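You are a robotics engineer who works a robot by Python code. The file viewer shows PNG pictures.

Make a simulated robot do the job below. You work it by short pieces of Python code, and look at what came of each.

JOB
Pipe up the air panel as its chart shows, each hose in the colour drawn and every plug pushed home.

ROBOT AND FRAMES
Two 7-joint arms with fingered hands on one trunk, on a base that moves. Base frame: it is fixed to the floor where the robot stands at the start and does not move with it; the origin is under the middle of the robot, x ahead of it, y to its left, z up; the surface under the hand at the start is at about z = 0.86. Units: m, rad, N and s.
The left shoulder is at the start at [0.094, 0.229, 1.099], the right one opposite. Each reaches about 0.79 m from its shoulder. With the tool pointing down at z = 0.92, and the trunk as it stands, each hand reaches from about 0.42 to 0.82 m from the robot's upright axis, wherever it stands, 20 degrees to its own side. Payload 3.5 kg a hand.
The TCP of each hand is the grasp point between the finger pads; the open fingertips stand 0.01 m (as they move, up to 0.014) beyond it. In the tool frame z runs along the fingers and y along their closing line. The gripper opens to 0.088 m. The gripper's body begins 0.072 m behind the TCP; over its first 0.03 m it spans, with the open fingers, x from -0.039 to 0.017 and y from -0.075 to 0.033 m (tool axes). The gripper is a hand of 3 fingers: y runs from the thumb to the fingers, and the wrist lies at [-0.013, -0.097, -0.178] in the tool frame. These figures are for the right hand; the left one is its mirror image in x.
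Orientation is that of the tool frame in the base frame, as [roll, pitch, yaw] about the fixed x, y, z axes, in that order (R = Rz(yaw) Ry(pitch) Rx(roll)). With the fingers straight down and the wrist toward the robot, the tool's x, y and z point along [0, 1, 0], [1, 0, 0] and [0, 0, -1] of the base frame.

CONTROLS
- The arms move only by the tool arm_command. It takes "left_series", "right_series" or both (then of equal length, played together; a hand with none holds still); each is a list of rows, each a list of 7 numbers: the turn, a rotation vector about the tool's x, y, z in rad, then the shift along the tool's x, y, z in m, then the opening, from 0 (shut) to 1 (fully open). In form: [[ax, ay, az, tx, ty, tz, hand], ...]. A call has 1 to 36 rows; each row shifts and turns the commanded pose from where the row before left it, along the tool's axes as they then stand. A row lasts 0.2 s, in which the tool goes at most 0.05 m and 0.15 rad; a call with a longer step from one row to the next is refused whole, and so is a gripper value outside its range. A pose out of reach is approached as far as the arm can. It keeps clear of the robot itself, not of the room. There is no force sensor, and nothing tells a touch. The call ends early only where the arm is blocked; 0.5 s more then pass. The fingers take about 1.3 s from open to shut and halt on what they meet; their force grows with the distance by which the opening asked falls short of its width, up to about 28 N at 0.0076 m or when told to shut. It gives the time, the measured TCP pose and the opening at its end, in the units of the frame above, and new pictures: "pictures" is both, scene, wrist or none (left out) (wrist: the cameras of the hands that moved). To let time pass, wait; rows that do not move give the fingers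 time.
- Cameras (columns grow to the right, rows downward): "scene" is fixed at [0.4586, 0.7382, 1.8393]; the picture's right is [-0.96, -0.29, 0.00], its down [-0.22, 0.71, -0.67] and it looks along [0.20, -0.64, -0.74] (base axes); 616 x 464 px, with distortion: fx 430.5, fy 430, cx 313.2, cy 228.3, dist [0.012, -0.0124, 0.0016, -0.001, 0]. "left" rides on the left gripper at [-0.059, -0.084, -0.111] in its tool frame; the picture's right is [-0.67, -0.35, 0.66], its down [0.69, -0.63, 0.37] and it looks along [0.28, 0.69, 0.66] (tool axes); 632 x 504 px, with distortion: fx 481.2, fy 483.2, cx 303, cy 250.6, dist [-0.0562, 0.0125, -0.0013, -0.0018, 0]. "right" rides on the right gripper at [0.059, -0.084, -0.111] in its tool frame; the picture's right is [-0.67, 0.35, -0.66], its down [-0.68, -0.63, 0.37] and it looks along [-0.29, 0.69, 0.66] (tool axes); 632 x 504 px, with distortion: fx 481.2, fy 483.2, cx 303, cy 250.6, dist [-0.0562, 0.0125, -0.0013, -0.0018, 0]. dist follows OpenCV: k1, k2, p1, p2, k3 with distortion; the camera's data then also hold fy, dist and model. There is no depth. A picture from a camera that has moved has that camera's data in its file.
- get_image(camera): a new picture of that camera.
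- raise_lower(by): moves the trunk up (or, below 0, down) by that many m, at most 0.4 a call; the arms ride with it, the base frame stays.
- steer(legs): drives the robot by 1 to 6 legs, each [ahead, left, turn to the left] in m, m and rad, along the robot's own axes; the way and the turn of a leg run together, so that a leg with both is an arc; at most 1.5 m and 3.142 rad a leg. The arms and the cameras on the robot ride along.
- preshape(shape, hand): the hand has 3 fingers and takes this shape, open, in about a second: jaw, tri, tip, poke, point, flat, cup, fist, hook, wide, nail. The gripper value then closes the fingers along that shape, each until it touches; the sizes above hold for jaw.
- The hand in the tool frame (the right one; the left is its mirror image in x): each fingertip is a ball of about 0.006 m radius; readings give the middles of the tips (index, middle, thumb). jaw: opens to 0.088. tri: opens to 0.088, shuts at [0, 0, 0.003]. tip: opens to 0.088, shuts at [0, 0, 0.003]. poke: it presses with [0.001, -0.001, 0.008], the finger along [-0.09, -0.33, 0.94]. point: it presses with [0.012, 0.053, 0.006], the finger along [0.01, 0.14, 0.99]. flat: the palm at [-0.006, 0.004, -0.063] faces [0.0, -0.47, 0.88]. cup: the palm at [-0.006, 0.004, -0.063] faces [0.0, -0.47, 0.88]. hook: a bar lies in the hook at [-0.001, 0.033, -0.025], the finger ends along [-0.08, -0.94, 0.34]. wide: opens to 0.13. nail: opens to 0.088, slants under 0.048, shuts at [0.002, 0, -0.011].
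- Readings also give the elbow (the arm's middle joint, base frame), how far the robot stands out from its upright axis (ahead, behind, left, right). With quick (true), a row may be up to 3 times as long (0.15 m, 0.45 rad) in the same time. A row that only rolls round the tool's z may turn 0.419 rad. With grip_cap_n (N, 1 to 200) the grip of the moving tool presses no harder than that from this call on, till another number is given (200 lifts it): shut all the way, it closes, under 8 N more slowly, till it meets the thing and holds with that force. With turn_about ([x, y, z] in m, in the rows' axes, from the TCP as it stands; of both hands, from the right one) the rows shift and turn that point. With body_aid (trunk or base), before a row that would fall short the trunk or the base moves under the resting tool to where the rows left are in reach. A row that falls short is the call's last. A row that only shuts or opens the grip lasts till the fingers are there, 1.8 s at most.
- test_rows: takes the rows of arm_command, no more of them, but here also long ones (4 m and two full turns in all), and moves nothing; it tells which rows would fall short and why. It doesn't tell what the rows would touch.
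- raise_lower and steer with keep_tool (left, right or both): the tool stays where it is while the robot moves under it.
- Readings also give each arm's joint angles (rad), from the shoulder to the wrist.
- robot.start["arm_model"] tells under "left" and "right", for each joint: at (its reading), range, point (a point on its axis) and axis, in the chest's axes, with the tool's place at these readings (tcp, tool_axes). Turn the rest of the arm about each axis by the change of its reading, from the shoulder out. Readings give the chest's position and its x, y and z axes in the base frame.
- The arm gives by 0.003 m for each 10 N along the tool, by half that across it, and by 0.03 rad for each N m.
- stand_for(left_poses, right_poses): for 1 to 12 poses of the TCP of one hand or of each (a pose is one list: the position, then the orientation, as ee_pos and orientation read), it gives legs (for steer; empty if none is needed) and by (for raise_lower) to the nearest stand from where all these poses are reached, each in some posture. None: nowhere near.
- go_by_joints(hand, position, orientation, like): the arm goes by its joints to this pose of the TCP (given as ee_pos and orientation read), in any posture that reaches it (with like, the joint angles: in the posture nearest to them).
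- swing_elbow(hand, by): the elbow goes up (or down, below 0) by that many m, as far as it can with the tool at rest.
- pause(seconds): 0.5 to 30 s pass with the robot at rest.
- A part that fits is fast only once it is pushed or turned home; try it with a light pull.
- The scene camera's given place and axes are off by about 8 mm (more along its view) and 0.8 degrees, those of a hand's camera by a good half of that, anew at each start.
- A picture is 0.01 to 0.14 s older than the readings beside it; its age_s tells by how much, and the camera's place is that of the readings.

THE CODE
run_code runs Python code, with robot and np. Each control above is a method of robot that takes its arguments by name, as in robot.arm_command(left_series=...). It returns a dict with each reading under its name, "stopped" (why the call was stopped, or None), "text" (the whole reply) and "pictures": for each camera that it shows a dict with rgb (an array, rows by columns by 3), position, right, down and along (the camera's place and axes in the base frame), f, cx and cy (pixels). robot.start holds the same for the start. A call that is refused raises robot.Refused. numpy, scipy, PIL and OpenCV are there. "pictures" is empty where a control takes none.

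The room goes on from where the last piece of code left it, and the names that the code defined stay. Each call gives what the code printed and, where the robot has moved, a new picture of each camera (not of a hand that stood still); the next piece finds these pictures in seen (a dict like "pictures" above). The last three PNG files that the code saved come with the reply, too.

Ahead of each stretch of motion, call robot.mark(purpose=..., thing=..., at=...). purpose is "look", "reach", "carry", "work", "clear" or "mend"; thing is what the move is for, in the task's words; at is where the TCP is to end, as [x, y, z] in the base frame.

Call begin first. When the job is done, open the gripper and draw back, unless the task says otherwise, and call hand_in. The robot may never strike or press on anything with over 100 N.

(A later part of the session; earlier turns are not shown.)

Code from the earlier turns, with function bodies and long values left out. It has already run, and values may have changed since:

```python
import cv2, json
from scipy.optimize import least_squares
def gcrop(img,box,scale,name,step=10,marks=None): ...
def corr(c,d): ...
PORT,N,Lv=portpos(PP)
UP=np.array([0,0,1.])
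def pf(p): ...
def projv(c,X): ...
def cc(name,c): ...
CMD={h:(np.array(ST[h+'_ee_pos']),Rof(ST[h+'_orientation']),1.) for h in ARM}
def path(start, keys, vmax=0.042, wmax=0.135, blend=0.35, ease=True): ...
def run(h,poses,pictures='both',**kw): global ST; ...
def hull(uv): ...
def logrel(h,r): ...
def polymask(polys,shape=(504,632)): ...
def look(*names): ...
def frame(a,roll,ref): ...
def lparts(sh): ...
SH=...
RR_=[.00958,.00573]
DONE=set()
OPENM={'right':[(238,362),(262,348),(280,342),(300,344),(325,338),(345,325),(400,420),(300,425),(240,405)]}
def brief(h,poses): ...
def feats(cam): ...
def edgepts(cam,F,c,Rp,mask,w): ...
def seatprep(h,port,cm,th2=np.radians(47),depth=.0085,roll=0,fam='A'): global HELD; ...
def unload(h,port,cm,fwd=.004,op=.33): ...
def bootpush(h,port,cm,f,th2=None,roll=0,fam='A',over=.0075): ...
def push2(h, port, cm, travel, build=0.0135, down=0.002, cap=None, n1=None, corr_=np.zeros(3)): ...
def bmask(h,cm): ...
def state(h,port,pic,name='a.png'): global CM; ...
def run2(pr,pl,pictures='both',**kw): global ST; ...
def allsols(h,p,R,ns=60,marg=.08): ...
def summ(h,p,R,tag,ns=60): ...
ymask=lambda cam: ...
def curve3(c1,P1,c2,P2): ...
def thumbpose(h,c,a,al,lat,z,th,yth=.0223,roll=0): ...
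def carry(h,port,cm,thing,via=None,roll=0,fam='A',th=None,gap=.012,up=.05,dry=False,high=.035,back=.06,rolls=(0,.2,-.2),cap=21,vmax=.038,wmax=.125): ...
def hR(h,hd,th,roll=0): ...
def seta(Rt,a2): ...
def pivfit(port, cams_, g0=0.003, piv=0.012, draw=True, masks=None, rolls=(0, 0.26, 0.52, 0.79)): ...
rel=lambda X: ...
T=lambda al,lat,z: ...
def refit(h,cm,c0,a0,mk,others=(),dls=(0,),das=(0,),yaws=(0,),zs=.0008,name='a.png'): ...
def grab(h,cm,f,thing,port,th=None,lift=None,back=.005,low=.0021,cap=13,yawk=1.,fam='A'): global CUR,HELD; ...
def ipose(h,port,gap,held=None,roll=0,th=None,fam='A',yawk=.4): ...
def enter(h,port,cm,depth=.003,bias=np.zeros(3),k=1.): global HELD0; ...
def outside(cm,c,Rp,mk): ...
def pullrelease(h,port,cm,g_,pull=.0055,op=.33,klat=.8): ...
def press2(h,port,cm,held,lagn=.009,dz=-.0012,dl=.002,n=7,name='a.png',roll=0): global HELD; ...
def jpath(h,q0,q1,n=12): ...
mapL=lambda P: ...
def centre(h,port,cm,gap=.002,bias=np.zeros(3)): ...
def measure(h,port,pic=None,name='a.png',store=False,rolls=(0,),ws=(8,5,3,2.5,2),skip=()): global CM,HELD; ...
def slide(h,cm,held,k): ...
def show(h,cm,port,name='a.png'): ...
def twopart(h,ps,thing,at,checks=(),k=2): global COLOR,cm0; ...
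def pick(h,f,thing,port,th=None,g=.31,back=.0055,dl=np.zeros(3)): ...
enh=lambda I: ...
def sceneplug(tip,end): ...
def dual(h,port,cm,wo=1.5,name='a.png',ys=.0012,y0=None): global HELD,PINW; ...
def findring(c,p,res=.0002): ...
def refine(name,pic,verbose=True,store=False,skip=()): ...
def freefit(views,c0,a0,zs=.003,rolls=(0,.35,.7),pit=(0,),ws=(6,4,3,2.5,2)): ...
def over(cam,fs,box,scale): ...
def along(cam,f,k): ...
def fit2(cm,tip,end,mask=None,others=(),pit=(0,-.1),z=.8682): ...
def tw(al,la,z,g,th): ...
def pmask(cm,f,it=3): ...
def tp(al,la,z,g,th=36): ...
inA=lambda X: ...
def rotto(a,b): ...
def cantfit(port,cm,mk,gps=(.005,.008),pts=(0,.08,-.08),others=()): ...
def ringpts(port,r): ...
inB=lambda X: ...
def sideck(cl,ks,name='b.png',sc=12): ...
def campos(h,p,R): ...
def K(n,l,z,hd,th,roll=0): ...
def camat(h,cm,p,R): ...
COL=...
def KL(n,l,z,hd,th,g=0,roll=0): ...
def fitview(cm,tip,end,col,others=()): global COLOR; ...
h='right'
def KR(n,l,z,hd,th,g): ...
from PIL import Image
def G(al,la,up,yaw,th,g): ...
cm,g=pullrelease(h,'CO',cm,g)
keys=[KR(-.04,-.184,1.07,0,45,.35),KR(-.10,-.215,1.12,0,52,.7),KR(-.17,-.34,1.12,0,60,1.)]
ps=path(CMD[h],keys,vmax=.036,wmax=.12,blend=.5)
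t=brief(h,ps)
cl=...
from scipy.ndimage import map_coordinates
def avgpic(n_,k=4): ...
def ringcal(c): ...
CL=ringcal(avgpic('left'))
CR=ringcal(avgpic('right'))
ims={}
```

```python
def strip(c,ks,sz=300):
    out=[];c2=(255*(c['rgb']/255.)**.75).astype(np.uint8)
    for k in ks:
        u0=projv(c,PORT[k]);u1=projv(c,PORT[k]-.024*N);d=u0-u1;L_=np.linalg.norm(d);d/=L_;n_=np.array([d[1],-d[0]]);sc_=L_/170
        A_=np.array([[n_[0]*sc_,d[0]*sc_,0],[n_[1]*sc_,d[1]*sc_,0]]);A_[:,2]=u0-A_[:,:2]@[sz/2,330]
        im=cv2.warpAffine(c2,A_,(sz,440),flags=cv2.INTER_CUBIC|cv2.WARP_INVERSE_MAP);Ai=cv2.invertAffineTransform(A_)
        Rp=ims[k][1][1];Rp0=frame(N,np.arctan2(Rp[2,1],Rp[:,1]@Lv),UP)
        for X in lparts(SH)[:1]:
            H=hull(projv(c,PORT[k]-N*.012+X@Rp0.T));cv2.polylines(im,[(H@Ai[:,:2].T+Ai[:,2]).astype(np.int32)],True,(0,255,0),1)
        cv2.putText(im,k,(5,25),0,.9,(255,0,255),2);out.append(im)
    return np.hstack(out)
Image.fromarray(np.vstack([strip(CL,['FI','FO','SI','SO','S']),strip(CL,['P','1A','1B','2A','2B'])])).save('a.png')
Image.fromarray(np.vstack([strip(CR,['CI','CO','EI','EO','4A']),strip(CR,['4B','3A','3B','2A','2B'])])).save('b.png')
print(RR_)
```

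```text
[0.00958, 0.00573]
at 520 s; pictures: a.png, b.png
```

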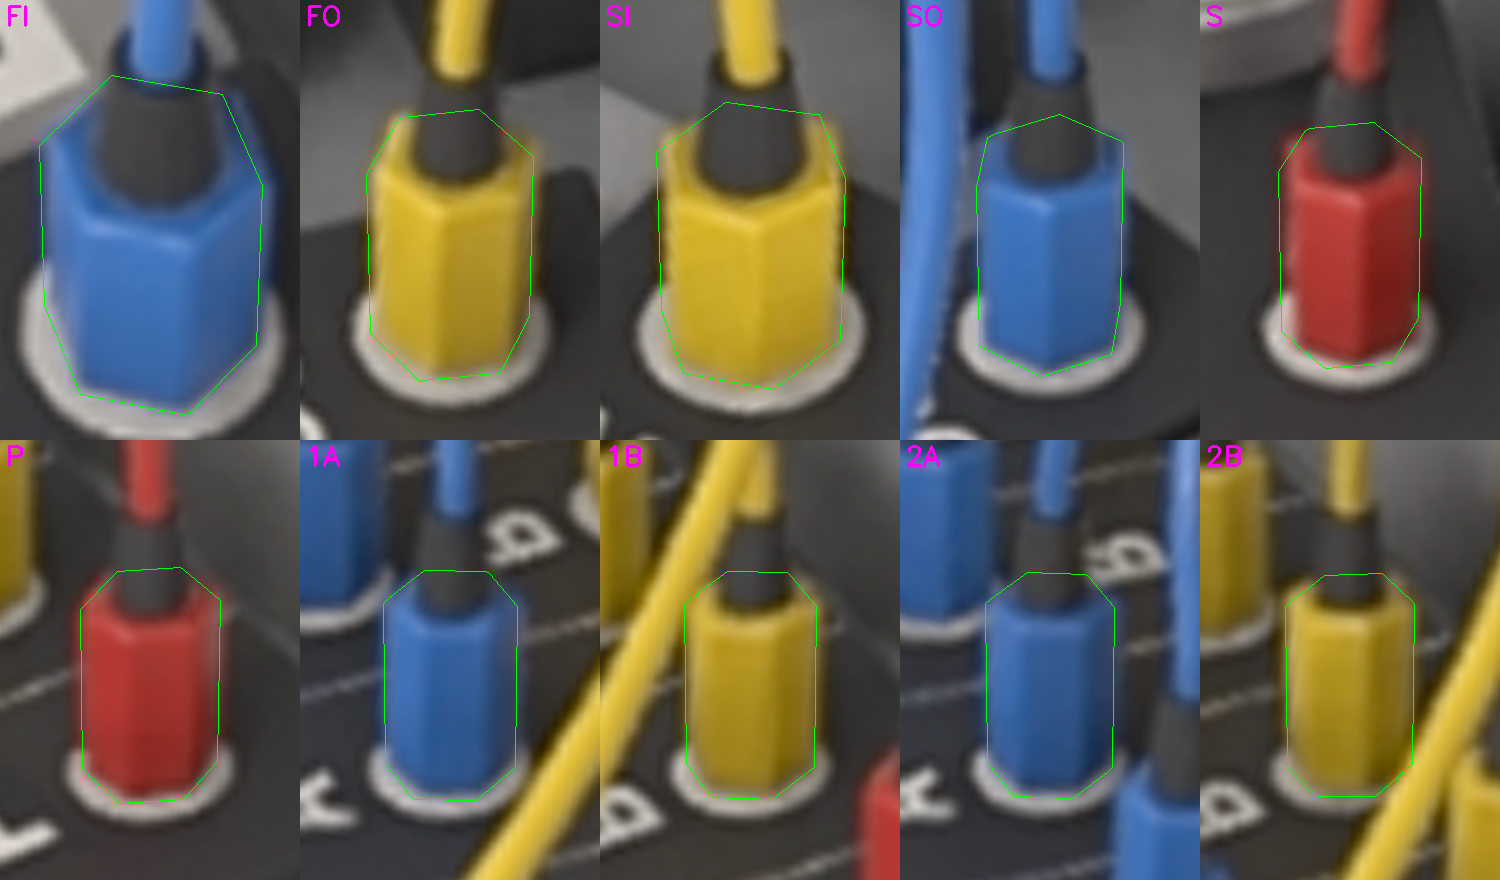

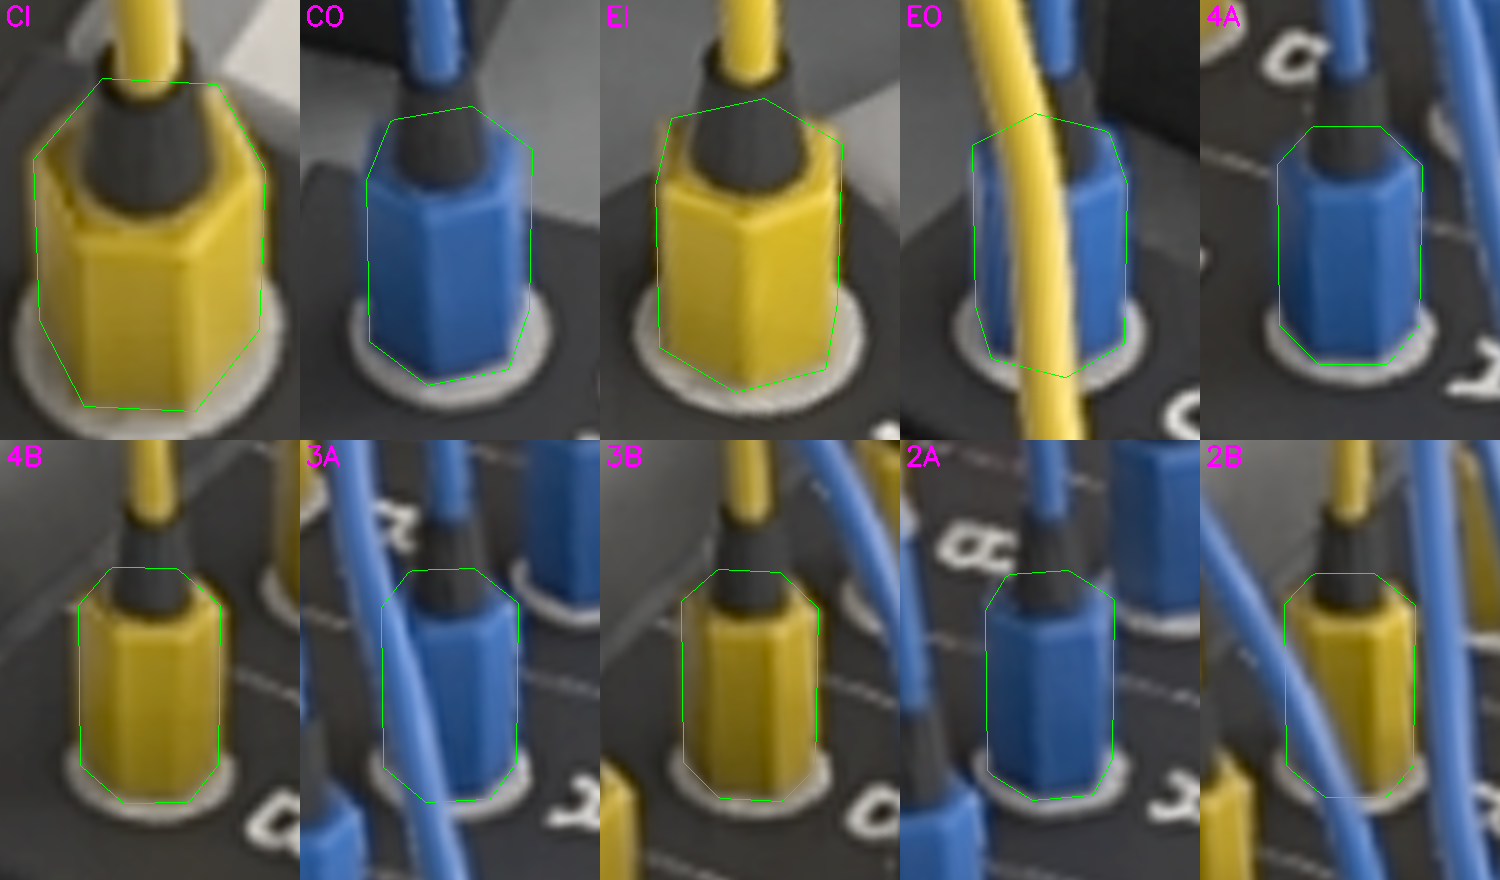

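```python
pL,RL_,gL=CMD['left']
ps=path(CMD['left'],[(pL-.07*N+.02*UP,RL_,1.)],vmax=.015,wmax=.12);t=brief('left',ps);print(len(ps),t)
if 'every row' in t:
    robot.mark(purpose='clear',thing='air panel',at=list(ps[-1][0]))
    r=run('left',ps,pictures='both')
    print(r['left_opening'],r['right_opening'],pf(np.array(r['left_ee_pos'])),pf(np.array(r['right_ee_pos'])))
s0=robot.start['pictures']['scene']['rgb'];s1=look('scene')['scene']['rgb']
Image.fromarray(np.hstack([s0,s1])).resize((1848,696)).save('a.png')
Image.fromarray(gcrop(s1,(150,10,400,310),4,None)).save('b.png')
```

```text
6 every row is in reach
left t 524.3 rows 6 stopped None err n,l,z mm [-0.3  2.4  0.6] rot mrad [-1.5 -3.   2. ] open 0.0788 q [ 1.91  1.99 -1.14  2.38  2.06 -0.69 -0.75]
0.0788 0.0764 [-0.2417  0.3516  1.1416] [-0.1723 -0.3405  1.1218]
at 525 s; pictures: scene, left, a.png, b.png
```

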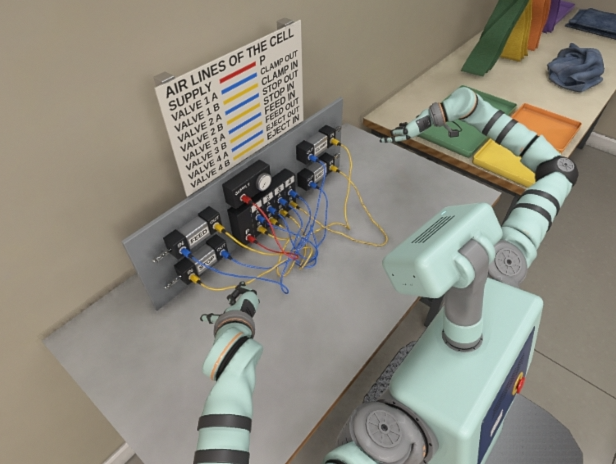

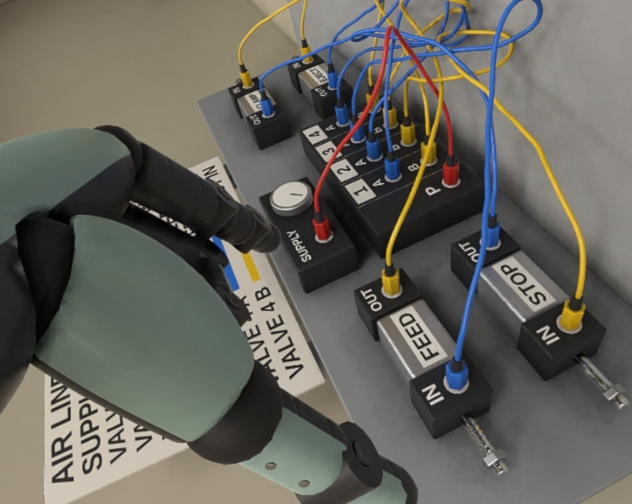

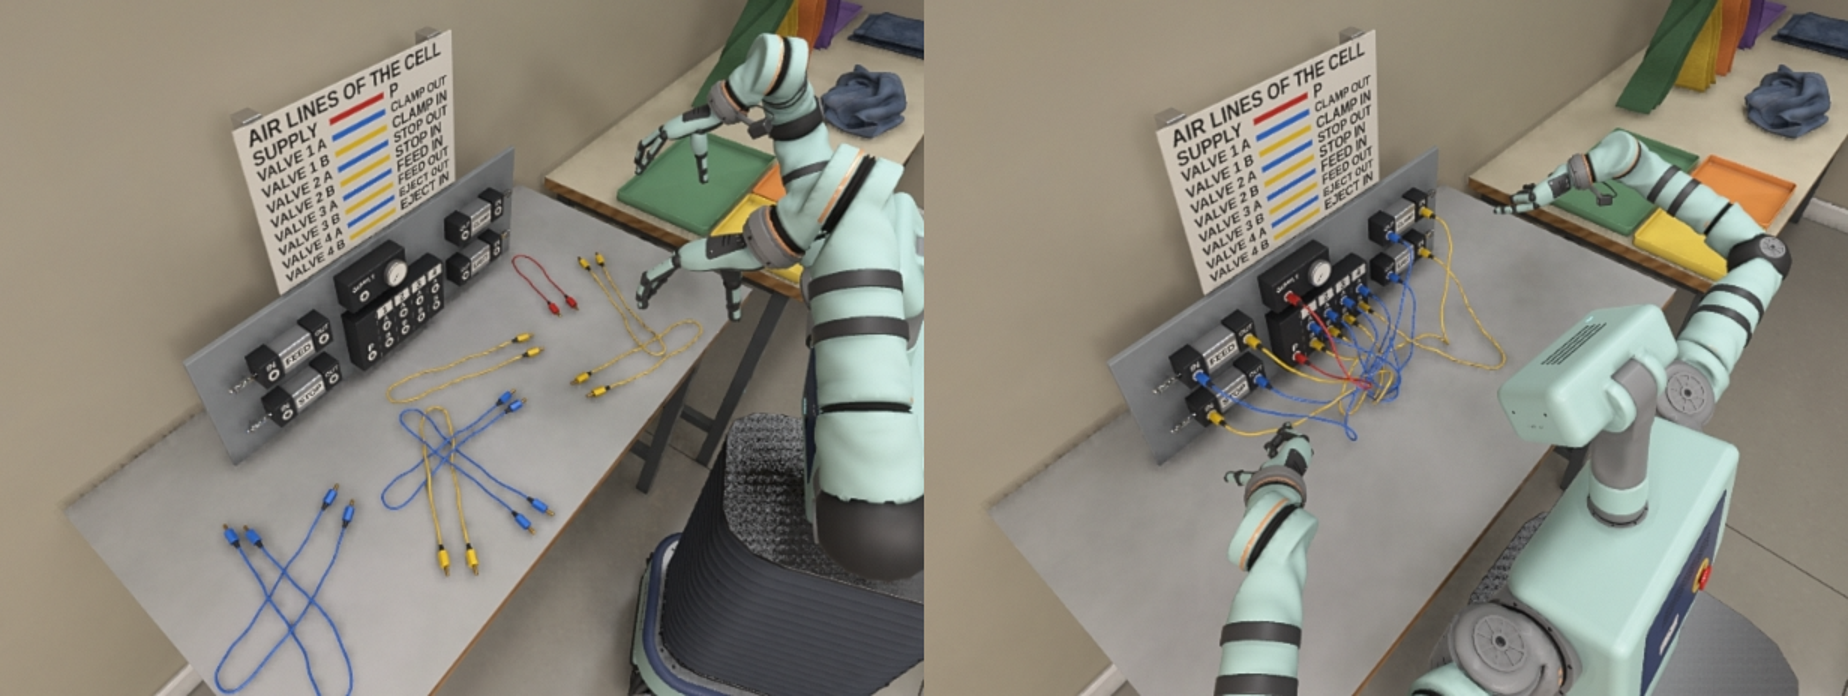

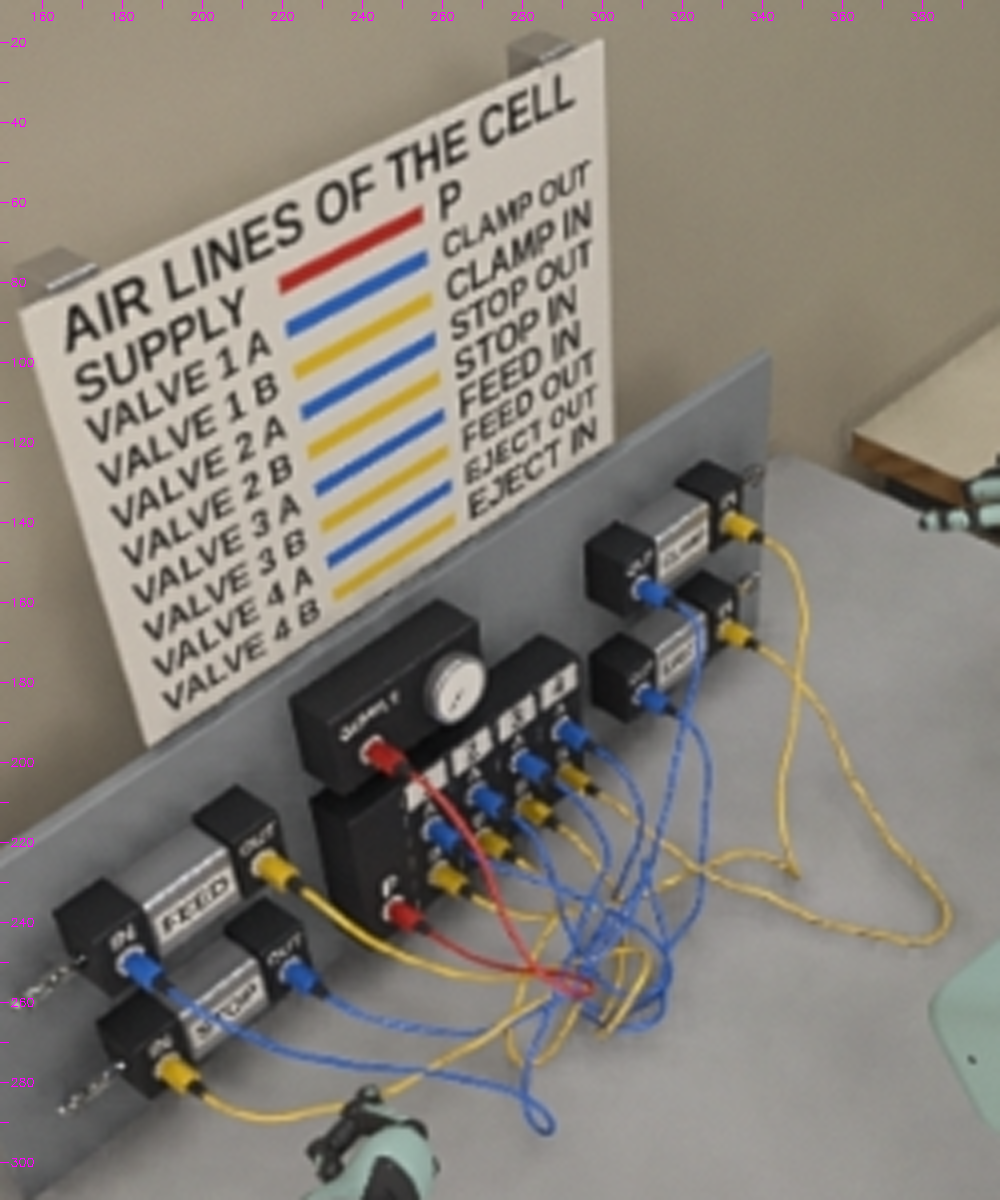

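Request:
hand_in()

```text
Handed in.
```

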